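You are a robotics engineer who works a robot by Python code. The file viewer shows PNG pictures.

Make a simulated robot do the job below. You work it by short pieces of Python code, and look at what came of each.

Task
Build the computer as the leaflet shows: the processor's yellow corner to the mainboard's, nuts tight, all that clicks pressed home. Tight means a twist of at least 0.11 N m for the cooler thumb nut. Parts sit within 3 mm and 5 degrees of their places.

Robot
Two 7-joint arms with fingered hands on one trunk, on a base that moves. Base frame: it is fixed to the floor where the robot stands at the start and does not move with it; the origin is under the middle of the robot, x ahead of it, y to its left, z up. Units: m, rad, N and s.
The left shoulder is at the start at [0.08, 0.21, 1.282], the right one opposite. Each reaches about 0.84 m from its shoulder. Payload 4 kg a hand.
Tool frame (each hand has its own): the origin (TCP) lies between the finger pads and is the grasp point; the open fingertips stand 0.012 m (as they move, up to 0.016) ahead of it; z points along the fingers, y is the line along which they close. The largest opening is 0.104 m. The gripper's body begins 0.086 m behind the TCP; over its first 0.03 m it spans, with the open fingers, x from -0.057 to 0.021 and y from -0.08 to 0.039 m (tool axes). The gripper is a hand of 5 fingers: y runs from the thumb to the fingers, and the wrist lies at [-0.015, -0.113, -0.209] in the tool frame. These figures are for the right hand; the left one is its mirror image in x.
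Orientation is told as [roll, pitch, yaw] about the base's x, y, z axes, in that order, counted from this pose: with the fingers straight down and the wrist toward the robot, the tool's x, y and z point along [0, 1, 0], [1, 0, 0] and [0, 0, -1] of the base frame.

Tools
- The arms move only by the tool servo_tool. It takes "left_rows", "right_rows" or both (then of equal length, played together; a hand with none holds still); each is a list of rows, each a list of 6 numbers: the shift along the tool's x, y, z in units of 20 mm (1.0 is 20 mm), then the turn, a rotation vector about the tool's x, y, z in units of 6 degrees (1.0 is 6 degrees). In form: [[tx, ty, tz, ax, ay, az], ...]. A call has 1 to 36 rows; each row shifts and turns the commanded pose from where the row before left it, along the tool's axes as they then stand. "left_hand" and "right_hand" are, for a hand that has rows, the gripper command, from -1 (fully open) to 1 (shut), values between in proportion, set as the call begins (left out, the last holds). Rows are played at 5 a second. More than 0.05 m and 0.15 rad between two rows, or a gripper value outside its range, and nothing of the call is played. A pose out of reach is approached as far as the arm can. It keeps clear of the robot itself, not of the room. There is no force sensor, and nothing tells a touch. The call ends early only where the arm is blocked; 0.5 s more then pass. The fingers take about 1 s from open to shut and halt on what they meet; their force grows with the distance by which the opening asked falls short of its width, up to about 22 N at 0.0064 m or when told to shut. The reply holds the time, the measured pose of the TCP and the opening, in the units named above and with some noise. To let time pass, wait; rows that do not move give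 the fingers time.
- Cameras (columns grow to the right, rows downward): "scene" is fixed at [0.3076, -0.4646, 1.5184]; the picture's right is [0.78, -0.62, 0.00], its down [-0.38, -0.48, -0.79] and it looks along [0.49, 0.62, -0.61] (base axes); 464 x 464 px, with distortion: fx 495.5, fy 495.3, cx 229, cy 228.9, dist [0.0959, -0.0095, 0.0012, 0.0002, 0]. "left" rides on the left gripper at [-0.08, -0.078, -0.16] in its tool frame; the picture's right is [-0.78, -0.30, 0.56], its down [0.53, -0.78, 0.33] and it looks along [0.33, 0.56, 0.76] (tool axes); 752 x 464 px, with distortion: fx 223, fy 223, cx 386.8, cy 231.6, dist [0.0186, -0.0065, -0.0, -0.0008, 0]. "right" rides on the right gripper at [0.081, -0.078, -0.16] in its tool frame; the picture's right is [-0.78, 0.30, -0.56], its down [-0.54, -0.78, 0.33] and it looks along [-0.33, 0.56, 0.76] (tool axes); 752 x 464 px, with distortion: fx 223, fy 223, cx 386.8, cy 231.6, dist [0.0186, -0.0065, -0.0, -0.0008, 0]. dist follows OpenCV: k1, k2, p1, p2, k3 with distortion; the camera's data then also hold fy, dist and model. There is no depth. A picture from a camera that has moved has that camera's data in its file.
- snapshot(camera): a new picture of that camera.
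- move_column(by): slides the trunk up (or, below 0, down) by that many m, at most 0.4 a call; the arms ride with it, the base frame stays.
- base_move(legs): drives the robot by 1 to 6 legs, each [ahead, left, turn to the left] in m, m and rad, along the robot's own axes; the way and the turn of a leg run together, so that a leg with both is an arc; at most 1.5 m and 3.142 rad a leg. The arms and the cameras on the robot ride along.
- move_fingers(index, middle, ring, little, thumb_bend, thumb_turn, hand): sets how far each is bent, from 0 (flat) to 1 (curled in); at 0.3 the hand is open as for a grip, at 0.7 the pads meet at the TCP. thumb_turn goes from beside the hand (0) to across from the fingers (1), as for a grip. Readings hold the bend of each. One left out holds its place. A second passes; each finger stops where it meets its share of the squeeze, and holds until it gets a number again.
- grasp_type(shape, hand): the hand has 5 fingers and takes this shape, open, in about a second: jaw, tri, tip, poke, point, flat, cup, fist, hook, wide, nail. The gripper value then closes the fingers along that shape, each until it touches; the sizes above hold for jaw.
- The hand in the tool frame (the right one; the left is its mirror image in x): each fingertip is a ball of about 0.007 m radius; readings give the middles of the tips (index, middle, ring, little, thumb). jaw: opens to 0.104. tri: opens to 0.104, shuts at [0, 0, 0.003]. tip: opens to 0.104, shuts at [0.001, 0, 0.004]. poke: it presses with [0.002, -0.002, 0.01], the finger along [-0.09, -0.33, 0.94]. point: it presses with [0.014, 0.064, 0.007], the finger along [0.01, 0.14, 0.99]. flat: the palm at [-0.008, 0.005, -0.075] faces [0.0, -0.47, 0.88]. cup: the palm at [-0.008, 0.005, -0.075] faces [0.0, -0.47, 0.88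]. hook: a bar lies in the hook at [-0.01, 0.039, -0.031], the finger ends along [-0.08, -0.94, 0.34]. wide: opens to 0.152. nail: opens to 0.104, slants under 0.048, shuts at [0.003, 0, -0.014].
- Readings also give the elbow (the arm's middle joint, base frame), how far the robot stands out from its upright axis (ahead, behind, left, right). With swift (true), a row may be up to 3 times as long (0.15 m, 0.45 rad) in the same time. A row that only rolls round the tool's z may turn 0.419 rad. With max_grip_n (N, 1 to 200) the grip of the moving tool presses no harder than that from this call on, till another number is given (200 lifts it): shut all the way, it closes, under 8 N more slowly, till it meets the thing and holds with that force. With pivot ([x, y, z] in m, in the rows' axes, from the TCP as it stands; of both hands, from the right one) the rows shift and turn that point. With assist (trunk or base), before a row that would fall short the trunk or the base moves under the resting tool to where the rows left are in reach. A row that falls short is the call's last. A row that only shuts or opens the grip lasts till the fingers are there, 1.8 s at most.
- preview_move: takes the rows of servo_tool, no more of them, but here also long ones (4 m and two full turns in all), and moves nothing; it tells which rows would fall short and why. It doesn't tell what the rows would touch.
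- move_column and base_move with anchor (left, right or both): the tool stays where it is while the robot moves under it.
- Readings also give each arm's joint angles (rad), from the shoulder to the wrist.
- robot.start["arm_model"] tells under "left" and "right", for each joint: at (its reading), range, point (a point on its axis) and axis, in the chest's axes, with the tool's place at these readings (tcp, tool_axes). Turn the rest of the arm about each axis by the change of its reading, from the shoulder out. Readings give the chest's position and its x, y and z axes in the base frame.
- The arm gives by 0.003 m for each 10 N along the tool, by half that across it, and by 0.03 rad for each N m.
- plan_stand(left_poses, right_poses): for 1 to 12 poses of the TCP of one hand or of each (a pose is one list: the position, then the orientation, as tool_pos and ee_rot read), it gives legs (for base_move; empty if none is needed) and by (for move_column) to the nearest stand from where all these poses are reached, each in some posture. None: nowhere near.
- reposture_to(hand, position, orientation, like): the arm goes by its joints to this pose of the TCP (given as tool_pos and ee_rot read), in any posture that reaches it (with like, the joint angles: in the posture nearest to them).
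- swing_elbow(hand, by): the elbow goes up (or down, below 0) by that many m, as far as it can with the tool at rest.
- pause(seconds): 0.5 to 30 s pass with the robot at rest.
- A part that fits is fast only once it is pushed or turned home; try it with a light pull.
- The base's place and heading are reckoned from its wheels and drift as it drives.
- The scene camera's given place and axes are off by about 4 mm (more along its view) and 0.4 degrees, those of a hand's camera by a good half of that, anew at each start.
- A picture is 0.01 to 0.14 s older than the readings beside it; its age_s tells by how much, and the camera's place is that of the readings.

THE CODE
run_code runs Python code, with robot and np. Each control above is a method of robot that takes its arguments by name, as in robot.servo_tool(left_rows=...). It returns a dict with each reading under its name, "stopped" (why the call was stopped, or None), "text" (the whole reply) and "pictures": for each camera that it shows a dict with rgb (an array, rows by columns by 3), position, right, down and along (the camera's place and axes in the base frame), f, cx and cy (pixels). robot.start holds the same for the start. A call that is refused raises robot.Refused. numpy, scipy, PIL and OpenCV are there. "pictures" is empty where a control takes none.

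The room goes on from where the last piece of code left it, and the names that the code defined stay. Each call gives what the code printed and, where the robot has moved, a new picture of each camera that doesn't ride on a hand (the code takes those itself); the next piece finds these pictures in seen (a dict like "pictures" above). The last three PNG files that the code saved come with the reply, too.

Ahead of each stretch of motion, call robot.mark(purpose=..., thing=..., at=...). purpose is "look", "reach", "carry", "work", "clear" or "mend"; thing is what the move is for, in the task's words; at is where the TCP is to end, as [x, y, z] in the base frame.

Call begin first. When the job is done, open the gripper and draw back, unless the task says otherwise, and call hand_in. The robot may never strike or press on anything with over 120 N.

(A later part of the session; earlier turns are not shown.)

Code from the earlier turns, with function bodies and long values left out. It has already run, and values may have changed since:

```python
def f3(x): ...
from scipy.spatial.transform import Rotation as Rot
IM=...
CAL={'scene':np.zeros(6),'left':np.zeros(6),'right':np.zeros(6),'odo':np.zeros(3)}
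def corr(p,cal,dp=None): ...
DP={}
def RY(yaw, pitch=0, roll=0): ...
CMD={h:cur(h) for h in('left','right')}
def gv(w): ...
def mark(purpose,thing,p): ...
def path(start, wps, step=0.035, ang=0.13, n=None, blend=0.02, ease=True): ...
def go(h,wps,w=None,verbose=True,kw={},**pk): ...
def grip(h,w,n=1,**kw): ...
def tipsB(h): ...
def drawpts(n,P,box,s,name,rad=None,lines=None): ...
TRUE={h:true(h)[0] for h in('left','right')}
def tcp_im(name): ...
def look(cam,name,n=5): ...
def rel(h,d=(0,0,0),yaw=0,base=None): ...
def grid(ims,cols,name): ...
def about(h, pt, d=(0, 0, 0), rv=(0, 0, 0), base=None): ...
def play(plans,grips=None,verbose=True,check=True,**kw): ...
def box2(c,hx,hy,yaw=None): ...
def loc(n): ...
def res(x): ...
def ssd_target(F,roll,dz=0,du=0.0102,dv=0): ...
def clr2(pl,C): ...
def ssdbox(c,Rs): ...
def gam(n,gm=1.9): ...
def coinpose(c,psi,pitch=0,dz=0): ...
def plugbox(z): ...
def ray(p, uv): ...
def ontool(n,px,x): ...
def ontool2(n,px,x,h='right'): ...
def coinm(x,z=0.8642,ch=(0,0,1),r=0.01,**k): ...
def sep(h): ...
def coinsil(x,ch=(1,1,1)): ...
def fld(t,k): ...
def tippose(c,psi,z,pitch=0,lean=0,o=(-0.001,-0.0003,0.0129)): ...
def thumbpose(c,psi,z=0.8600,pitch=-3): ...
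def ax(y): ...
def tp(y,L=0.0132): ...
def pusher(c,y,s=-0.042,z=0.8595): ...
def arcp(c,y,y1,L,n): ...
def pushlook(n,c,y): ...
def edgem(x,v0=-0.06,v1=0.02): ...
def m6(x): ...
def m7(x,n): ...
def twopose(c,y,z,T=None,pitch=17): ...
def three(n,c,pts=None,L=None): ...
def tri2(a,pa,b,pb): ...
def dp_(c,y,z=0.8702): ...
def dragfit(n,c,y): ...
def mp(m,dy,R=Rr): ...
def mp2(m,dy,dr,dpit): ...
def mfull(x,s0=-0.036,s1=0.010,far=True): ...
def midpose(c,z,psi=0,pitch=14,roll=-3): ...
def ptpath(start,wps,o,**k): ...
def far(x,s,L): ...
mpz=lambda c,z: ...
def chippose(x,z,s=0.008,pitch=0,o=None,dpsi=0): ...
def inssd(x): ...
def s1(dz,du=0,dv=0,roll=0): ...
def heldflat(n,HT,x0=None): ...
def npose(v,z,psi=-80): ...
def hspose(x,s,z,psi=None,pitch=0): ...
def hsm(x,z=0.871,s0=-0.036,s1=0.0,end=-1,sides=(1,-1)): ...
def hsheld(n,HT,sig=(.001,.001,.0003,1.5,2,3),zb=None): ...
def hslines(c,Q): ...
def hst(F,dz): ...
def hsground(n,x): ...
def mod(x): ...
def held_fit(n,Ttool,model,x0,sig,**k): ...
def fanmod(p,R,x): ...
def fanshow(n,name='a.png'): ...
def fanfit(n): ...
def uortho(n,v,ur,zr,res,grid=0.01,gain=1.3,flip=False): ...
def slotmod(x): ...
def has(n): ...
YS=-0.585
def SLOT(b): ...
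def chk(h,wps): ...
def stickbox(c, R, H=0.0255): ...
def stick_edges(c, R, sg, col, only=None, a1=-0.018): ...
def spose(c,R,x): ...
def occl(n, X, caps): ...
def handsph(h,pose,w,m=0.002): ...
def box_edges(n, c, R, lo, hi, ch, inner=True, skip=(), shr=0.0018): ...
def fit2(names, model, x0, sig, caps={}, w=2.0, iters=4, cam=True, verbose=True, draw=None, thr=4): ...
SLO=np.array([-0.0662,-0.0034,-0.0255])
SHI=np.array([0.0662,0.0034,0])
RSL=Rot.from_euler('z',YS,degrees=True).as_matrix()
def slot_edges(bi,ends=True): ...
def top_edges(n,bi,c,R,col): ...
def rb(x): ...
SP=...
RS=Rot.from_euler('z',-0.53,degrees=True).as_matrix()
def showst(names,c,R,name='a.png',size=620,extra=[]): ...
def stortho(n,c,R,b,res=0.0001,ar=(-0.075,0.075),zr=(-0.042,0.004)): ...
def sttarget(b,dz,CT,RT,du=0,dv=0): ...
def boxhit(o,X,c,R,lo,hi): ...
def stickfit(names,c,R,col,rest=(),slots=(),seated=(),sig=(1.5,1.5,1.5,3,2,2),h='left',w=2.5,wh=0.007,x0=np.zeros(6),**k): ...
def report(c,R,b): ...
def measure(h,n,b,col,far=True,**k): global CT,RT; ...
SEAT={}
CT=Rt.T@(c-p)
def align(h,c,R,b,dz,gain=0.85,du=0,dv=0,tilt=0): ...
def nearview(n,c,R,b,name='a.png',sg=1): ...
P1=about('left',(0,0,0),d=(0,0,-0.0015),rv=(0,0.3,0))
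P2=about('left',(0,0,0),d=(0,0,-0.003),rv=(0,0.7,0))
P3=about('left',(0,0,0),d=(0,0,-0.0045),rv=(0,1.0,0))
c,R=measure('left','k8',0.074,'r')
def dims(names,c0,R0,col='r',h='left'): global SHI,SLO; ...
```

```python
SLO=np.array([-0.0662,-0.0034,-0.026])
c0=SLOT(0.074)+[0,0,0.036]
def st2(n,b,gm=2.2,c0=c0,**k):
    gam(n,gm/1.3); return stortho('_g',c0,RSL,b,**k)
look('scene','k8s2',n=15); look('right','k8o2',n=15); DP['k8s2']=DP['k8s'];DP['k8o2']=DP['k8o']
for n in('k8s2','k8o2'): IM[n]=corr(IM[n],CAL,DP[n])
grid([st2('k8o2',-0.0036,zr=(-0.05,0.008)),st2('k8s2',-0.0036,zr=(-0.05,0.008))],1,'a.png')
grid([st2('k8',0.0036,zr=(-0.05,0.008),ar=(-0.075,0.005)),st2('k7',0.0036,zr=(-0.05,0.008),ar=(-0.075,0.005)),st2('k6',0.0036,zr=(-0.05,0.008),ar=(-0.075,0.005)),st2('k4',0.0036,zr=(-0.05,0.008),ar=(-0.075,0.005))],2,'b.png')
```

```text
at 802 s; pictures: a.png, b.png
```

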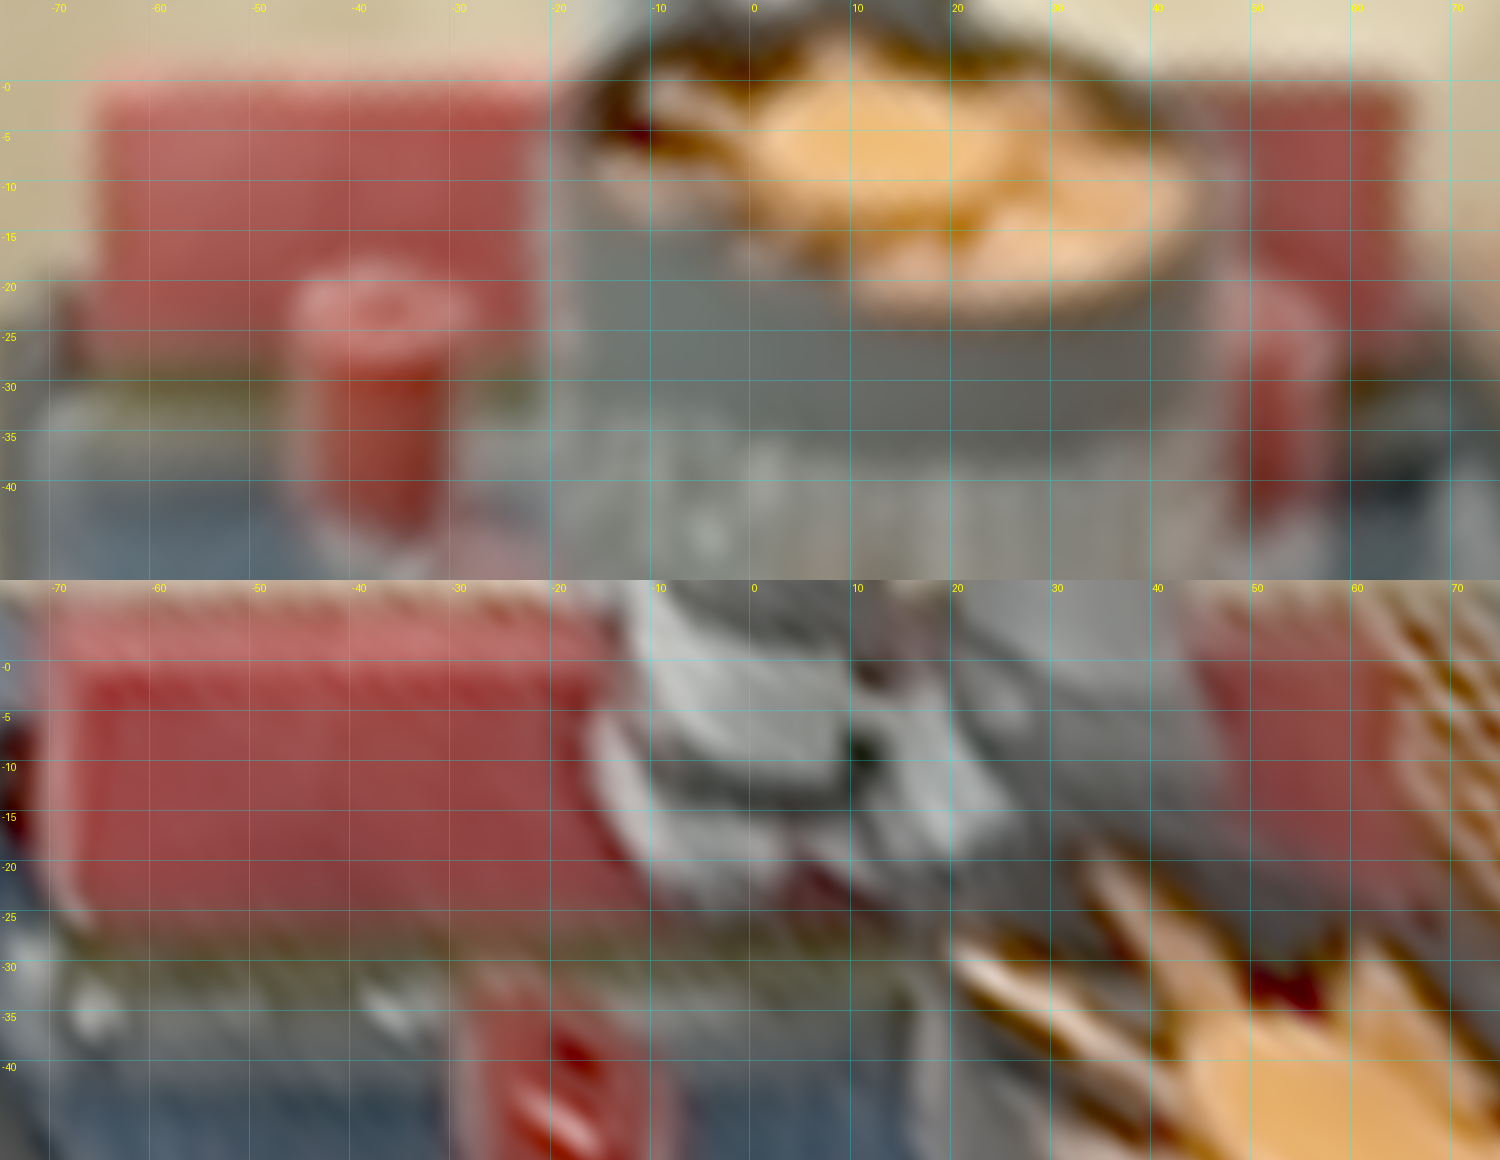

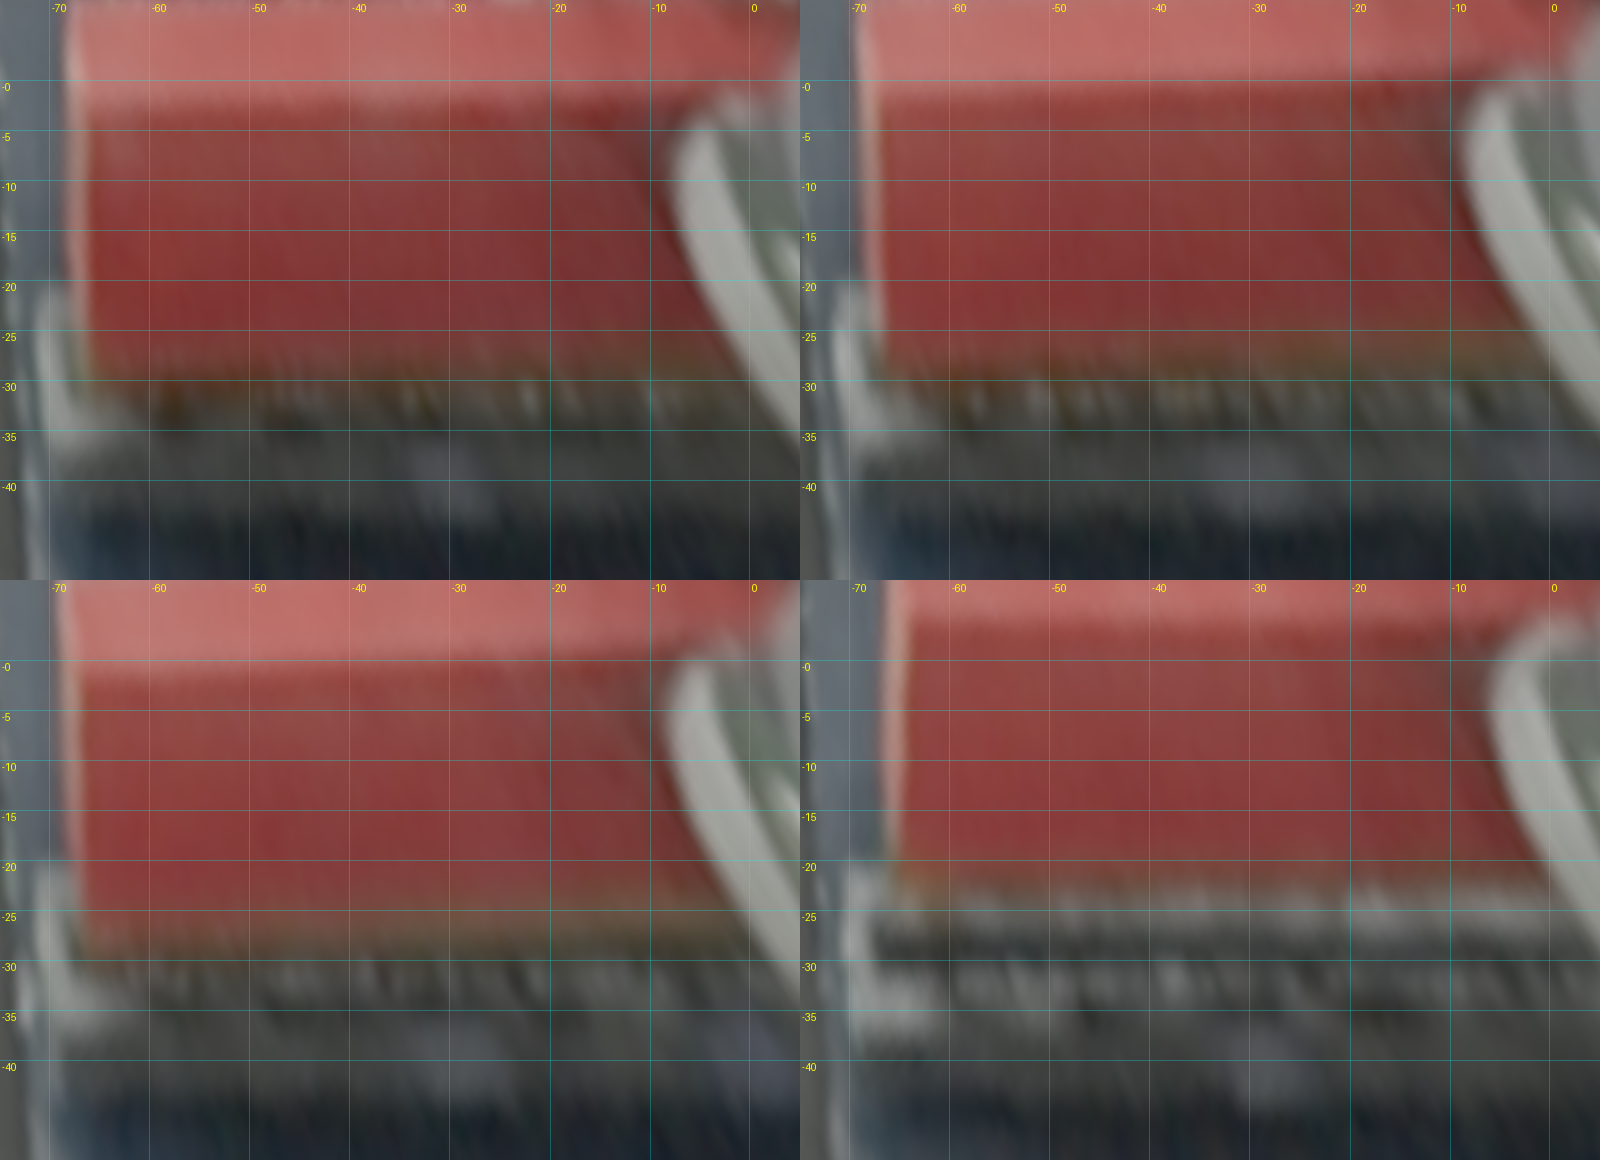

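```python
SLO=np.array([-0.0662,-0.0034,-0.0268])
P1=about('left',(0,0,0),d=(0,0,0.002)); P2=about('left',(-0.066,0,0),d=(0,0,0.0037),rv=(0,-0.3,0.2)); P3=about('left',(-0.066,0,0),d=(0,0,0.0037),rv=(0,-0.3,0.45))
play({'left':[P1,P2,P3]})
c,R=measure('left','k9',0.074,'r')
grid([st2('k9',0.0036,zr=(-0.05,0.008),ar=(-0.075,0.005)),st2('k8',0.0036,zr=(-0.05,0.008),ar=(-0.075,0.005))],2,'b.png')
```

```text
left pos [0.7033 0.108  0.9148] rpy [  1.07  -3.95 -88.45] w 0.002 cmd-meas [-1.9 -0.1 -0.5] [ 0.06 -0.37 -0.14] t 802.9
fit [-0.    0.03 -0.6  -1.39 -0.37 -0.19] sd [0.17 0.13 0.19 0.23 0.21 0.15] {'k9': (345, 0.2), 'k9o': (224, 0.21), 'k9s': (281, 0.2)}
tab near [-0.28  0.46 -1.66] far [-0.29 -0.13 -0.39] rpy [-0.26 -0.55 -0.26]
true-cmd [1.1 0.  0. ] w 0.002
at 803 s; pictures: scene, b.png
```

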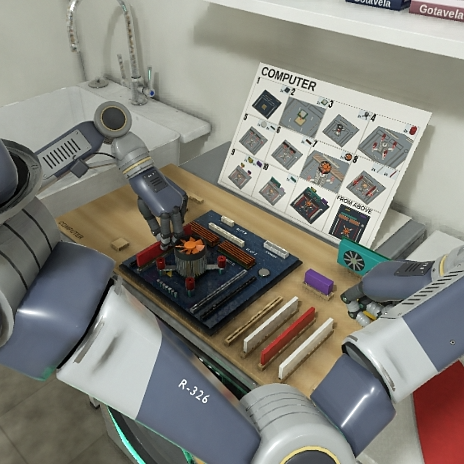

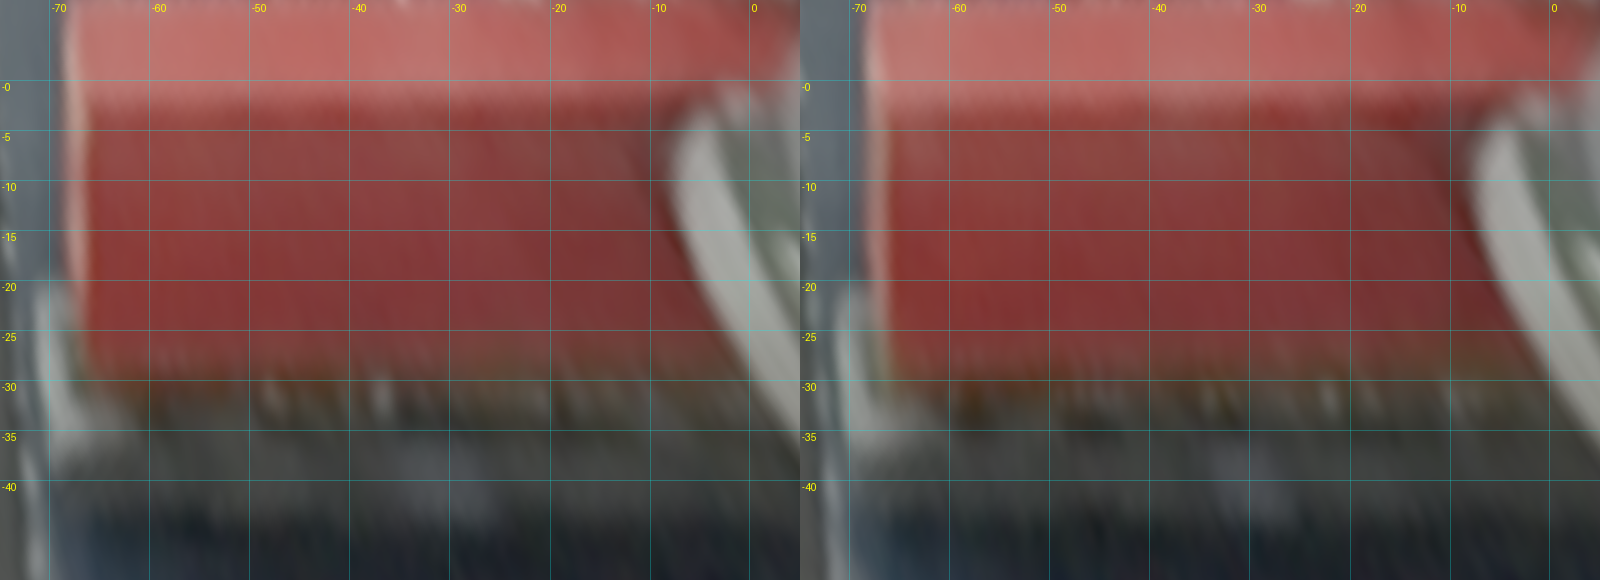

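```python
mark('work','red memory stick',SLOT(0.074)+[0,0,0.026])
p0,R0_=CMD['left']
play({'left':[(p0+[0,0,-d],R0_) for d in(0.001,0.003,0.005,0.007)]},{'left':1.0},max_grip_n=22)
c,R=measure('left','k10',0.074,'r')
grid([st2('k10',0.0036,zr=(-0.05,0.008),ar=(-0.075,0.005)),st2('k9',0.0036,zr=(-0.05,0.008),ar=(-0.075,0.005))],2,'b.png')
```

```text
left pos [0.7035 0.1073 0.9134] rpy [  1.5   -4.01 -88.25] w 0.0023 cmd-meas [-2.1  0.6 -6.1] [ 0.11  0.06 -0.37] t 804.0
fit [-0.75 -0.18  0.99  0.64  0.56 -0.17] sd [0.18 0.14 0.2  0.23 0.22 0.16] {'k10': (340, 0.2), 'k10o': (219, 0.2), 'k10s': (278, 0.2)}
tab near [ 0.    0.49 -1.97] far [ 0.   -0.04 -1.16] rpy [ 0.22 -0.35 -0.23]
true-cmd [ 2.4 -0.1  5.4] w 0.0023
at 804 s; pictures: scene, b.png
```

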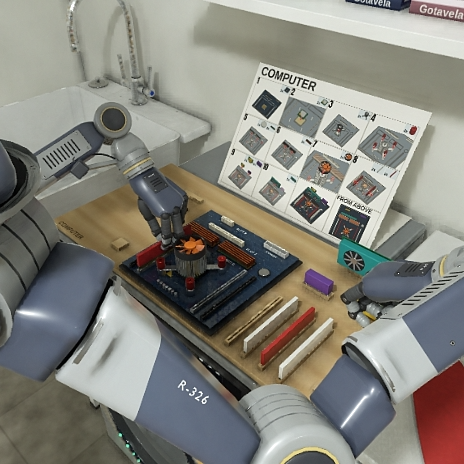

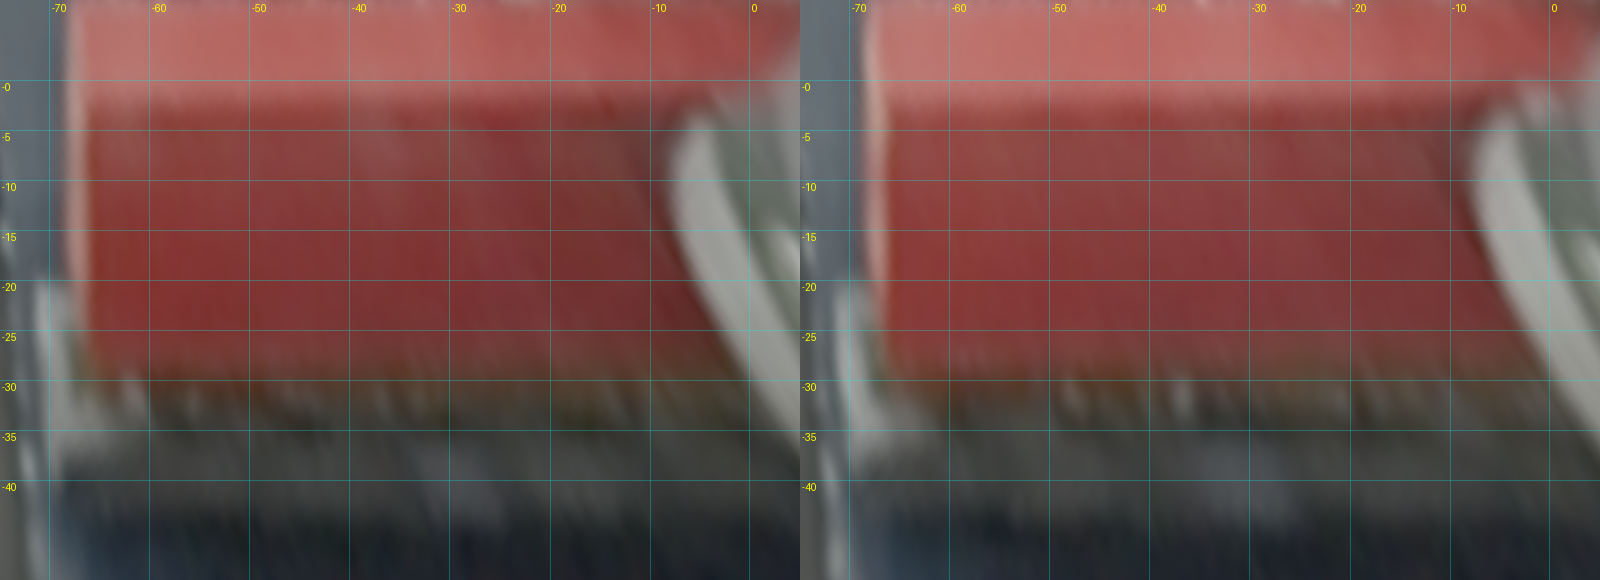

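```python
p0,R0_=CMD['left']
play({'left':[(p0+[0.0005,0,-d],R0_) for d in(0.002,0.004)]})
c,R=measure('left','k11',0.074,'r',w=2.5)
grid([st2('k11',0.0036,zr=(-0.05,0.008),ar=(-0.075,0.005)),st2('k10',0.0036,zr=(-0.05,0.008),ar=(-0.075,0.005))],2,'b.png')
```

```text
left pos [0.7031 0.1076 0.9117] rpy [  1.69  -4.13 -88.32] w 0.0024 cmd-meas [-1.2  0.2 -8.4] [ 0.23  0.25 -0.31] t 804.6
fit [-0.23 -0.28  0.01  0.28 -0.34  0.05] sd [0.17 0.14 0.19 0.23 0.21 0.15] {'k11': (346, 0.2), 'k11o': (220, 0.21), 'k11s': (279, 0.2)}
tab near [-0.32  0.42 -3.72] far [-0.33 -0.14 -1.93] rpy [ 0.43 -0.78 -0.24]
true-cmd [ 1.6 -0.1  8. ] w 0.0024
at 805 s; pictures: scene, b.png
```

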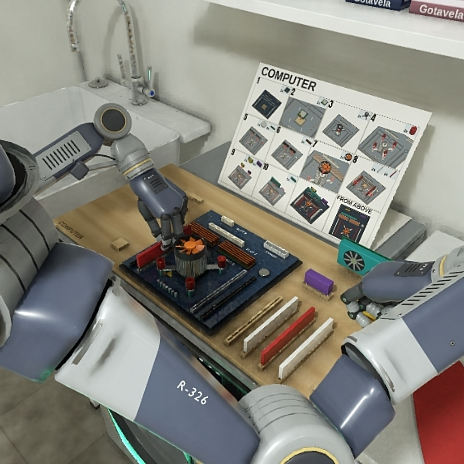

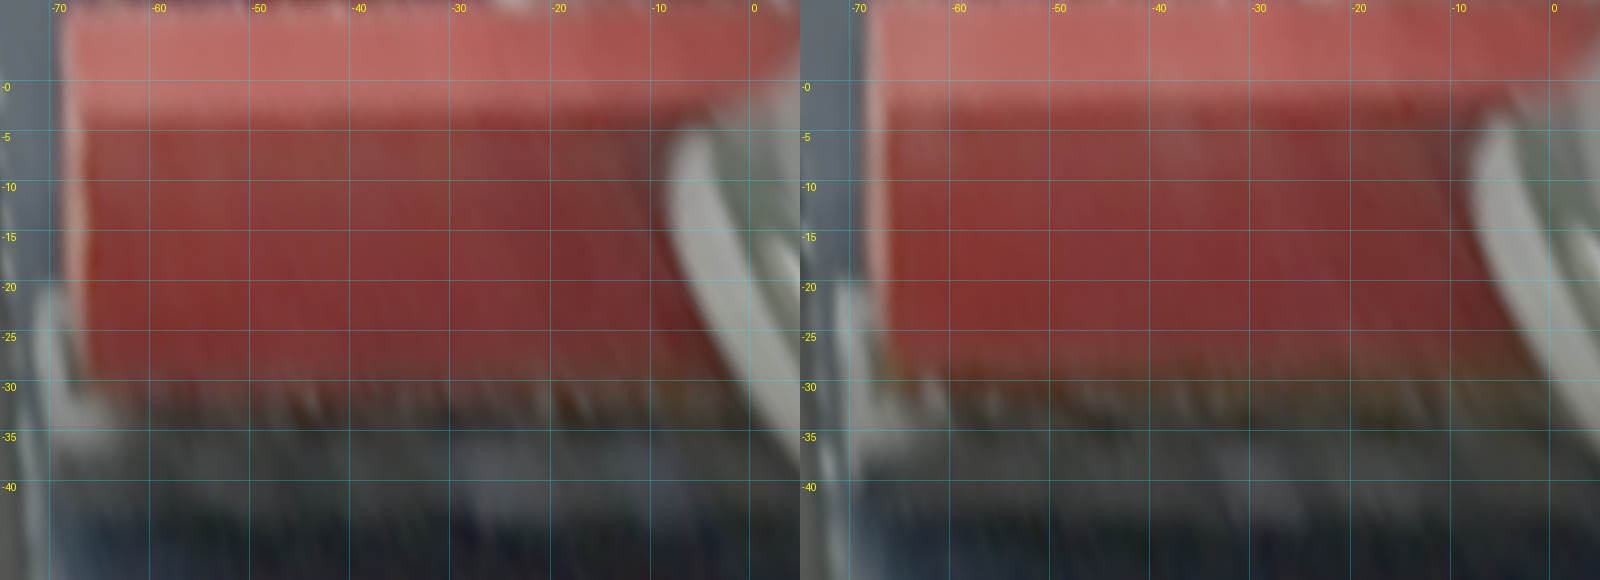

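```python
p0,R0_=CMD['left']
play({'left':[about('left',(0,0,0),d=(0,0,-d),rv=(0,t,0)) for d,t in((0.002,0.2),(0.004,0.4))]})
c,R=measure('left','k12',0.074,'r',w=2.5)
grid([st2('k12',0.0036,zr=(-0.05,0.008),ar=(-0.075,0.005)),st2('k11',0.0036,zr=(-0.05,0.008),ar=(-0.075,0.005))],2,'b.png'); print(f3(CT))
```

```text
left pos [0.7025 0.1082 0.9093] rpy [  1.59  -4.1  -88.4 ] w 0.003 cmd-meas [-0.6 -0.4 -9.9] [ 0.2   0.55 -0.22] t 805.4
fit [ 0.11  0.05  0.41 -0.15 -0.6   0.05] sd [0.17 0.14 0.19 0.24 0.21 0.15] {'k12': (342, 0.2), 'k12o': (221, 0.2), 'k12s': (277, 0.2)}
tab near [-0.24  0.46 -5.88] far [-0.28 -0.12 -2.72] rpy [ 0.21 -1.37 -0.25]
true-cmd [ 1.2 -0.1  9.9] w 0.003
[-0.     -0.0004 -0.006 ]
at 805 s; pictures: scene, b.png
```

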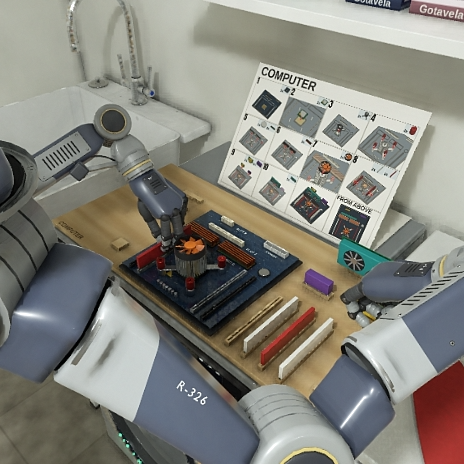

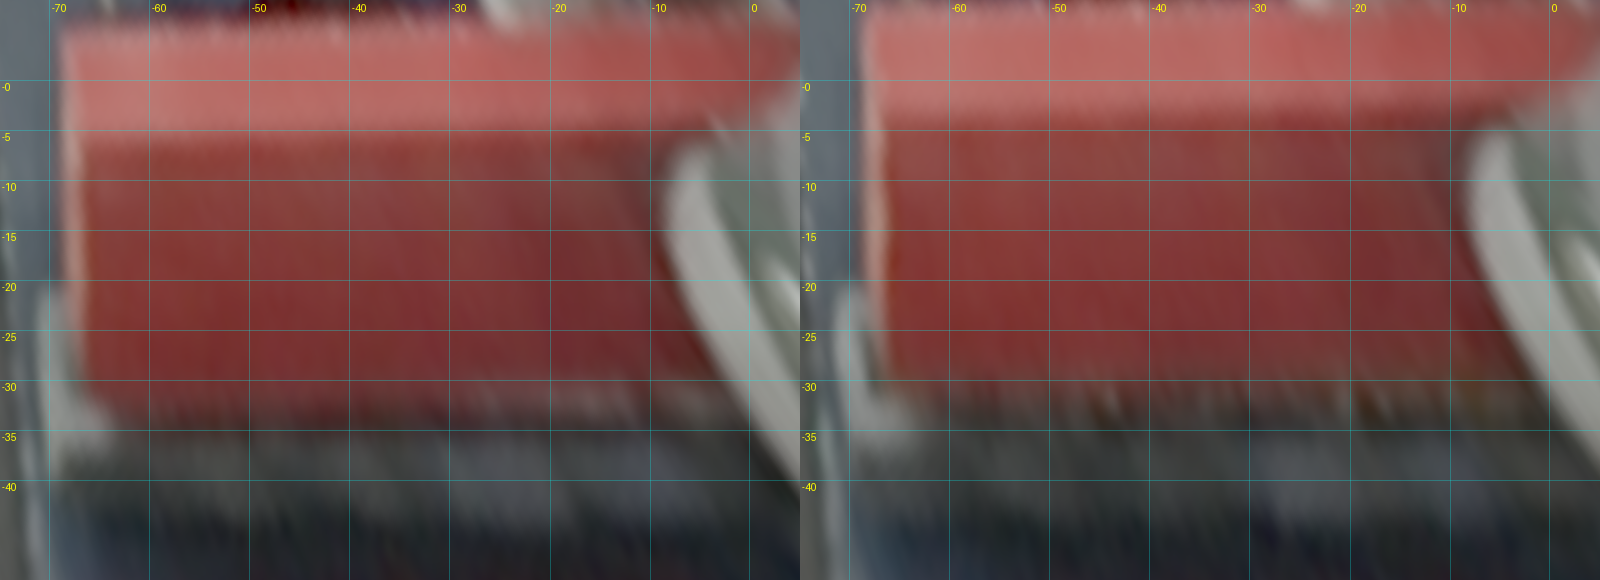

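```python
play({'left':[about('left',(0,0,0),d=(u_,0,-d),rv=(0,t,0)) for u_,d,t in((0.0008,0.0015,0.3),(0.0016,0.0035,0.6))]})
c,R=measure('left','k13',0.074,'r',w=2.5)
grid([st2('k13',0.0036,zr=(-0.05,0.008),ar=(-0.075,0.005)),st2('k12',0.0036,zr=(-0.05,0.008),ar=(-0.075,0.005))],2,'b.png'); print(f3(CT))
```

```text
left pos [0.7035 0.1081 0.9074] rpy [  0.88  -4.29 -88.51] w 0.0029 cmd-meas [ -0.   -0.2 -11.6] [ 0.4   0.44 -0.07] t 805.9
fit [ 0.6  -0.41  0.13  1.16  0.38  0.41] sd [0.16 0.14 0.2  0.24 0.21 0.16] {'k13': (341, 0.2), 'k13o': (216, 0.2), 'k13s': (273, 0.2)}
tab near [-0.01  0.26 -6.9 ] far [-0.01  0.12 -6.25] rpy [ 1.21 -0.28 -0.06]
true-cmd [-0.  -0.4 10.8] w 0.0029
[ 0.0005 -0.0001 -0.0063]
at 806 s; pictures: scene, b.png
```

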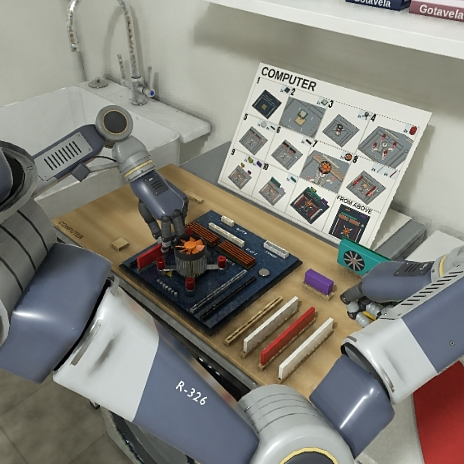

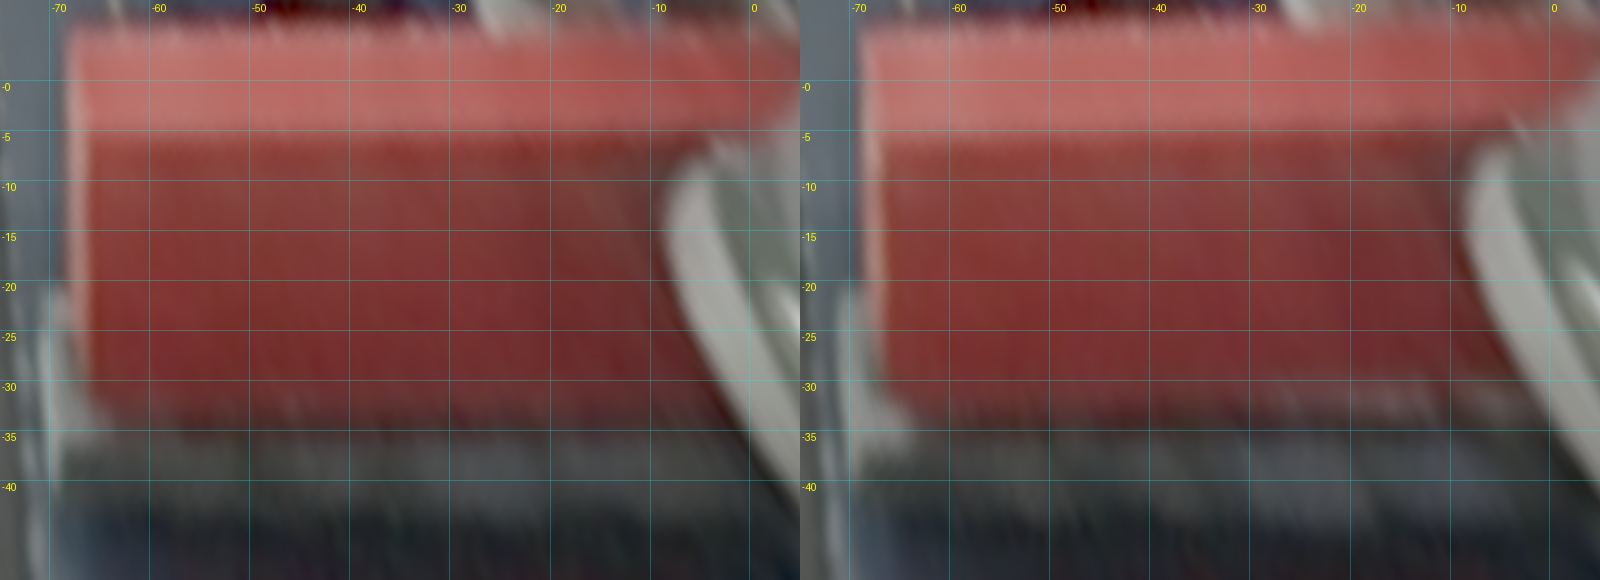

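```python
play({'left':[about('left',(0,0,0),d=(0,0,-0.002))]})
c,R=measure('left','k14',0.074,'r',w=2.0)
p0,R0_=CMD['left']; lag=TRUE['left'][0][2]-p0[2]
play({'left':[(p0+[-0.0005,0,d],R0_) for d in(lag*0.5,lag+0.001)]})
play({'left':[rel('left',(0,0,d)) for d in(0.001,0.0025,0.004)]},{'left':1.0},max_grip_n=4)
c1=c.copy(); p,Rt=TRUE['left']
look('left','k15'); p,Rt=loc('k15'); CT=Rt.T@(c-p); RT=Rt.T@R
c,R=measure('left','k15',0.074,'r',w=2.0)
grid([st2('k15',0.0036,zr=(-0.05,0.008),ar=(-0.075,0.005)),st2('k14',0.0036,zr=(-0.05,0.008),ar=(-0.075,0.005))],2,'b.png'); print(f3(CT))
```

```text
left pos [0.7036 0.108  0.9071] rpy [  0.95  -4.31 -88.51] w 0.0029 cmd-meas [ -0.1  -0.2 -13.3] [ 0.42  0.51 -0.07] t 806.4
fit [-0.16 -0.31  0.06  0.25  0.09 -0.17] sd [0.17 0.14 0.2  0.24 0.22 0.16] {'k14': (341, 0.2), 'k14o': (216, 0.19), 'k14s': (276, 0.19)}
tab near [-0.15  0.3  -6.95] far [-0.15 -0.26 -6.5 ] rpy [ 1.4  -0.19 -0.24]
true-cmd [ 0.1 -0.5 12.4] w 0.0029
left pos [0.7034 0.1069 0.908 ] rpy [  0.2   -3.7  -88.65] w 0.0027 cmd-meas [-0.4  0.9 -0.8] [-0.17 -0.25  0.12] t 807.1
left pos [0.7039 0.1078 0.9104] rpy [  0.25  -3.7  -88.53] w 0.0018 cmd-meas [-0.9  0.1  0.8] [-0.17 -0.2  -0.  ] t 808.2
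fit [ 0.18  0.9  -0.07 -1.49  0.19  0.04] sd [0.17 0.14 0.2  0.23 0.23 0.15] {'k15': (345, 0.2), 'k15o': (220, 0.2), 'k15s': (276, 0.2)}
tab near [-0.09  0.21 -6.78] far [-0.09 -0.25 -6.76] rpy [-0.1  -0.01 -0.2 ]
true-cmd [ 1.  -0.  -1.8] w 0.0018
[ 0.     -0.0006 -0.0034]
at 808 s; pictures: scene, b.png
```

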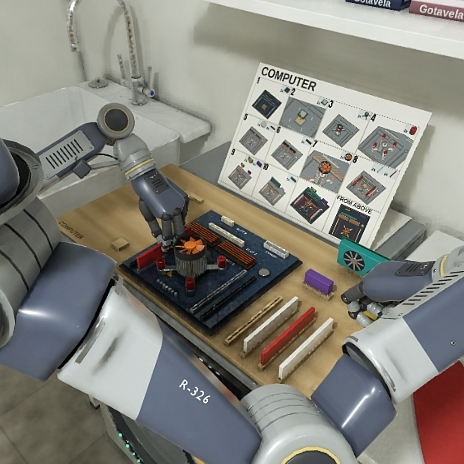

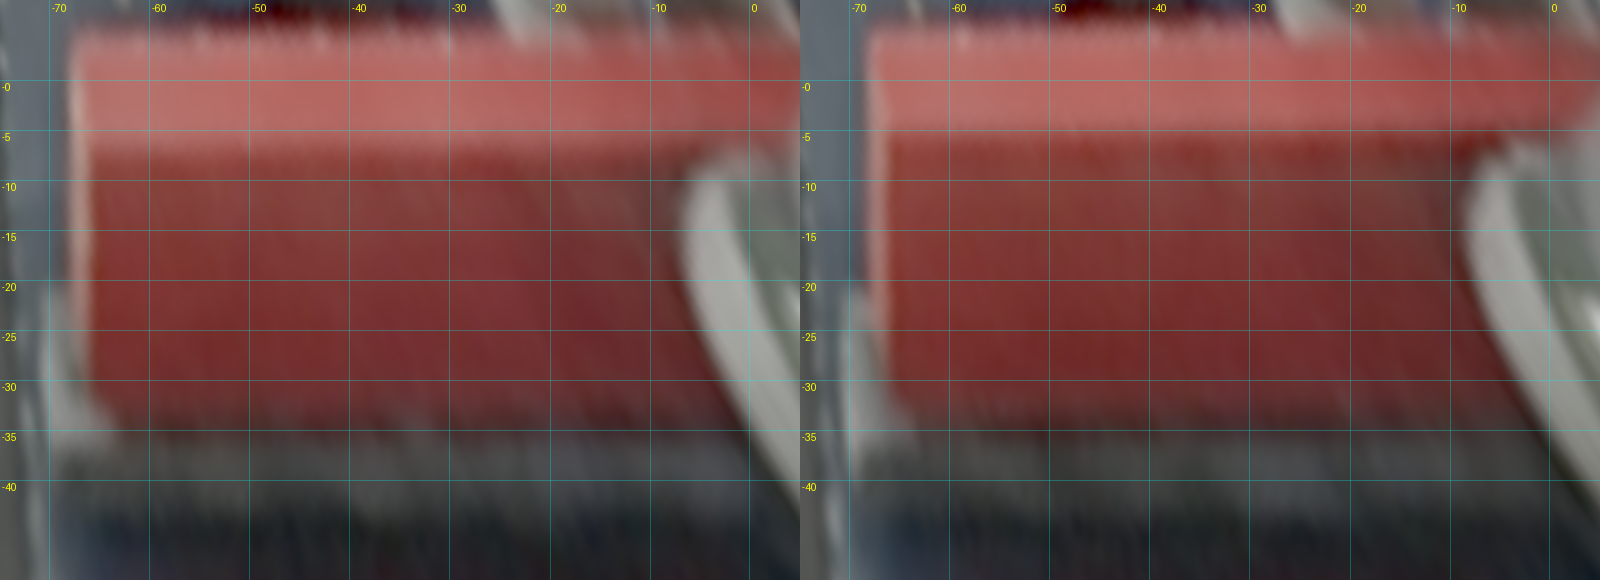

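```python
SEAT[0.074]=(SLOT(0.074)+[0,0,0.0292],RSL,'r')
for k in('d2','d3','d4','d15','d16'): pass
p0,R0_=CMD['left']
mark('clear','red memory stick',p0+[0,0,0.03])
play({'left':[(p0,R0_),(p0+[0,0,0.001],R0_),(p0+[0,0,0.012],R0_)]},{'left':gv(0.016)},max_grip_n=200,verbose=False)
RLf=RY(-90+YS+0.6,-3.3)
gp=SP['w1']+[-0.0012,0.0003,-0.0012]
mark('reach','white memory stick',gp)
go('left',[([0.7035,0.105,0.97],RLf),([0.703,0.04,0.985],RLf),([0.7025,-0.09,0.975],RLf),(gp+[0,0.001,0.04],RLf),(gp+[0,0,0.018],RLf)],blend=0.02)
look('left','m0'); TRUE['left']=loc('m0'); REST=['w1','r2','w2']
def restloc(n,h,rest,slots=(-0.074,),wh=0.016):
    mdl={'bodies':lambda x:[(SP[q],RS) for q in rest]+[(SLOT(b),RSL) for b in slots],'edges':lambda n,B:sum([top_edges(n,i,*B[i],q[0]) for i,q in enumerate(rest)],[])+sum([slot_edges(len(rest)+i) for i in range(len(slots))],[])}
    fit2([n],mdl,np.zeros(1),[1],caps={n:handsph(h,IM[n]['tcp'][h],wh)},verbose=False); TRUE[h]=tcp_im(n)
    print(n,'true',f3(TRUE[h][0]),'true-cmd',np.round((TRUE[h][0]-CMD[h][0])*1e3,1),np.round(np.degrees(Rot.from_matrix(TRUE[h][1]@CMD[h][1].T).as_rotvec()),2),'med',round(float(np.median(np.abs(fit2.per[n]))),2))
restloc('m0','left',REST); print(f3(tipsB('left')))
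gam('m0',1.4); drawpts('_g',None,(330,130,560,420),4,'a.png',lines=[stickbox(SP[q],RS)[0] for q in REST]);
```

```text
left pos [ 0.703  -0.1591  0.9147] rpy [ -0.09  -3.31 -89.96] w 0.0171 cmd-meas [-0.7  0.6 -1.1] [ 0.01 -0.09 -0.02] t 812.9
few marks []
m0 true [ 0.7031 -0.1588  0.9137] true-cmd [ 0.8 -0.3  0.1] [-0.35  0.2   0.05] med 0.29
[[ 0.6942 -0.1739  0.911 ]
 [ 0.7121 -0.1741  0.9104]
 [ 0.7282 -0.1487  0.9689]
 [ 0.7389 -0.147   0.9748]
 [ 0.7032 -0.1435  0.9094]]
at 813 s; pictures: scene, a.png
```

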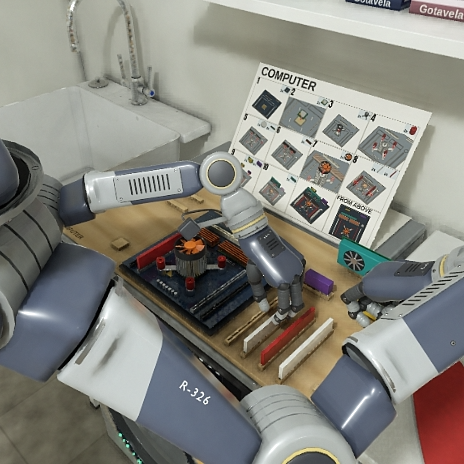

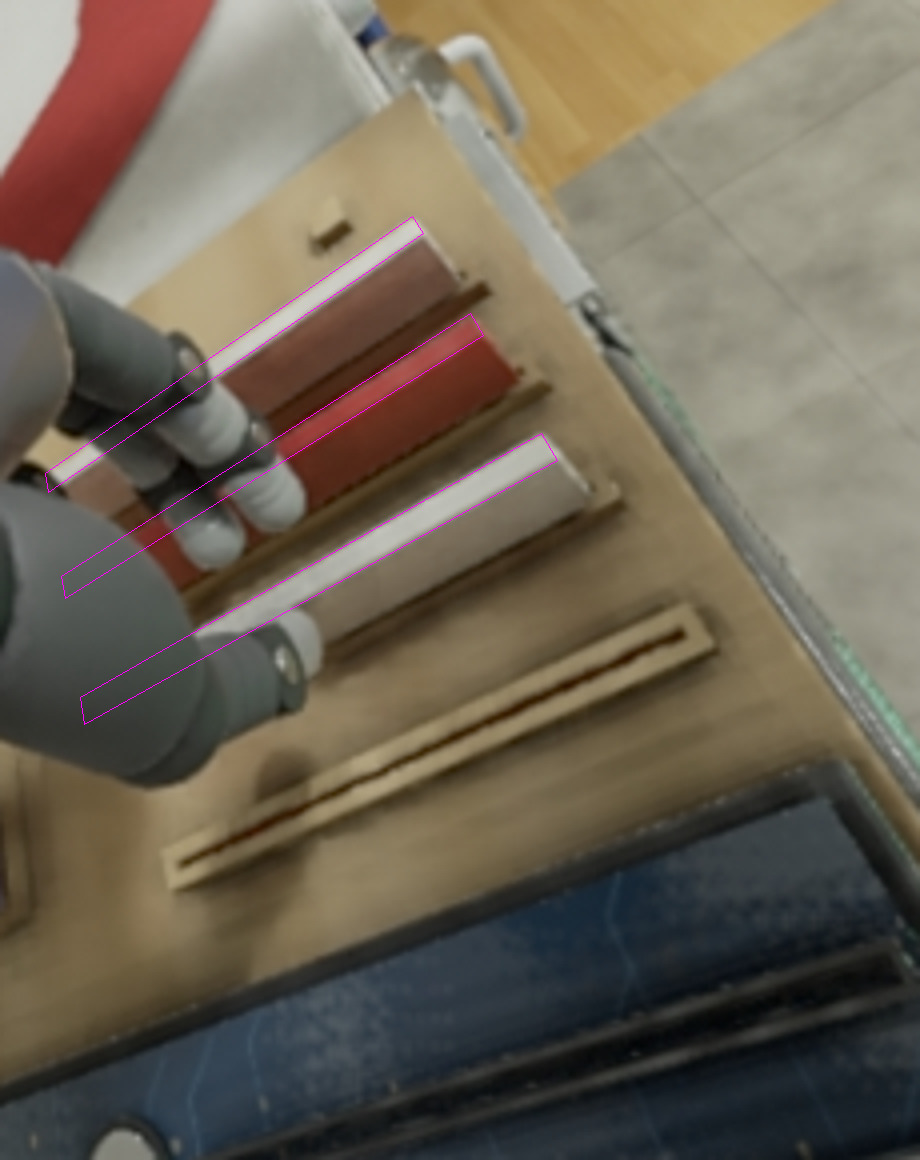

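```python
play({'left':[rel('left',(0.0003,0,-d)) for d in(0.005,0.012,0.017,0.0187,0.0187)]})
grip('left',0.002,n=3,max_grip_n=200)
look('left','m1'); restloc('m1','left',['r2','w2'],wh=0.007); print(f3(tipsB('left')))
p,Rt=TRUE['left']; CT=Rt.T@(SP['w1']-p); RT=Rt.T@RS; print(f3(CT))
mark('carry','white memory stick',SLOT(0.098)+[0,0,0.028])
go('left',[rel('left',(0,0.001,0.03))],n=4)
REST=['r2','w2']
c,R=measure('left','m2',-0.074,'w',w=3); print(f3(CT),np.round(Rot.from_matrix(R).as_euler('xyz',degrees=True),2))
showst(['m2','m2o','m2s'],c,R)
```

```text
left pos [ 0.7029 -0.1593  0.8969] rpy [ -0.16  -3.4  -89.92] w 0.0171 cmd-meas [-0.3  0.8 -2. ] [ 0.1  -0.16 -0.05] t 813.9
left pos [ 0.7041 -0.1591  0.8963] rpy [ -0.18  -3.39 -89.99] w 0.0026 cmd-meas [-1.5  0.6 -1.4] [ 0.09 -0.18  0.02] t 816.2
m1 true [ 0.7035 -0.1593  0.8963] true-cmd [ 0.9 -0.8  1.4] [ 0.25  0.28 -0.06] med 0.21
[[ 0.6956 -0.1657  0.8929]
 [ 0.7152 -0.1651  0.8924]
 [ 0.7289 -0.1503  0.9601]
 [ 0.7401 -0.1493  0.9655]
 [ 0.7044 -0.1492  0.8937]]
[-0.     -0.0005 -0.0005]
left pos [ 0.7031 -0.1572  0.9242] rpy [ -0.16  -3.29 -89.96] w 0.0027 cmd-meas [-0.5 -0.3  0.7] [-0.01 -0.16 -0.01] t 818.0
few marks []
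fit [ 0.88  0.36  1.86  0.08 -0.71  0.71] sd [0.17 0.14 0.18 0.23 0.22 0.14] {'m2': (567, 0.19), 'm2o': (205, 0.2), 'm2s': (257, 0.19)}
tab near [   3.17 -117.89    6.12] far [   3.14 -115.96    8.03] rpy [-0.17 -0.83  0.84]
true-cmd [ 1.1 -0.1 -0. ] w 0.0027
[ 0.0003 -0.0012 -0.0018] [-0.17 -0.83  0.25]
at 818 s; pictures: scene, a.png
```

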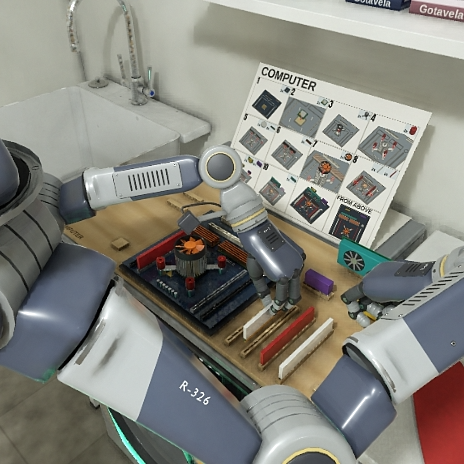

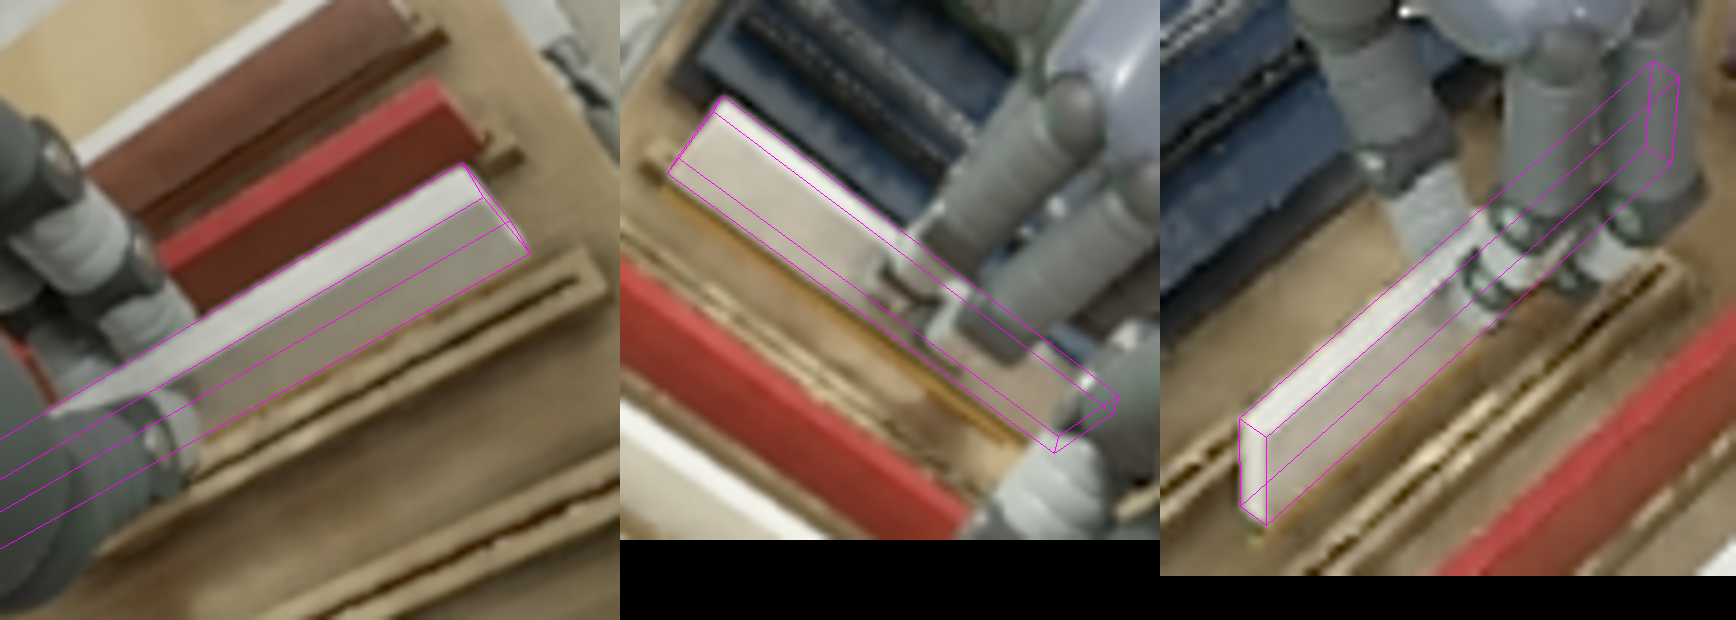

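```python
pT,RTg=sttarget(0.098,0.0035,CT,RT); pT=pT-[0.0009,0,0]; print(f3(pT))
pl=path(CMD['left'],[([0.703,-0.115,0.978],RLf),([0.703,-0.03,0.999],RTg),([0.7035,0.095,0.999],RTg),(pT+[0,0.002,0.045],RTg),(pT,RTg)],blend=0.02)
print([(round(p_[1],3),round((p_+R_@CT)[2]-0.036,3)) for p_,R_ in pl])
play({'left':pl})
c,R=measure('left','m3',0.098,'w',w=2.5)
showst(['m3','m3o','m3s'],c,R,extra=[box2(SLOT(0.098),0.07,0.0038,YS),stickbox(*SEAT[0.074][:2])[0]])
nearview('m3',c,R,0.098,'b.png');
```

```text
[0.7031 0.1313 0.9213]
[(np.float64(-0.15), np.float64(0.9)), (np.float64(-0.134), np.float64(0.92)), (np.float64(-0.111), np.float64(0.943)), (np.float64(-0.08), np.float64(0.952)), (np.float64(-0.048), np.float64(0.96)), (np.float64(-0.015), np.float64(0.965)), (np.float64(0.019), np.float64(0.965)), (np.float64(0.052), np.float64(0.965)), (np.float64(0.086), np.float64(0.964)), (np.float64(0.114), np.float64(0.949)), (np.float64(0.132), np.float64(0.924)), (np.float64(0.132), np.float64(0.899)), (np.float64(0.131), np.float64(0.887))]
left pos [0.7033 0.1314 0.9206] rpy [ -1.17  -2.82 -90.63] w 0.0026 cmd-meas [-0.3 -0.1  0.6] [-0.11 -0.16  0.  ] t 821.0
fit [ 0.72 -0.2   0.27  1.33  0.2  -1.33] sd [0.18 0.13 0.17 0.23 0.19 0.14] {'m3': (302, 0.14), 'm3o': (190, 0.21), 'm3s': (257, 0.2)}
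tab near [-0.14  2.53  3.45] far [-0.18 -0.63  2.74] rpy [ 1.43  0.31 -1.37]
true-cmd [ 0.4  0.2 -0.7] w 0.0026
at 821 s; pictures: scene, a.png, b.png
```

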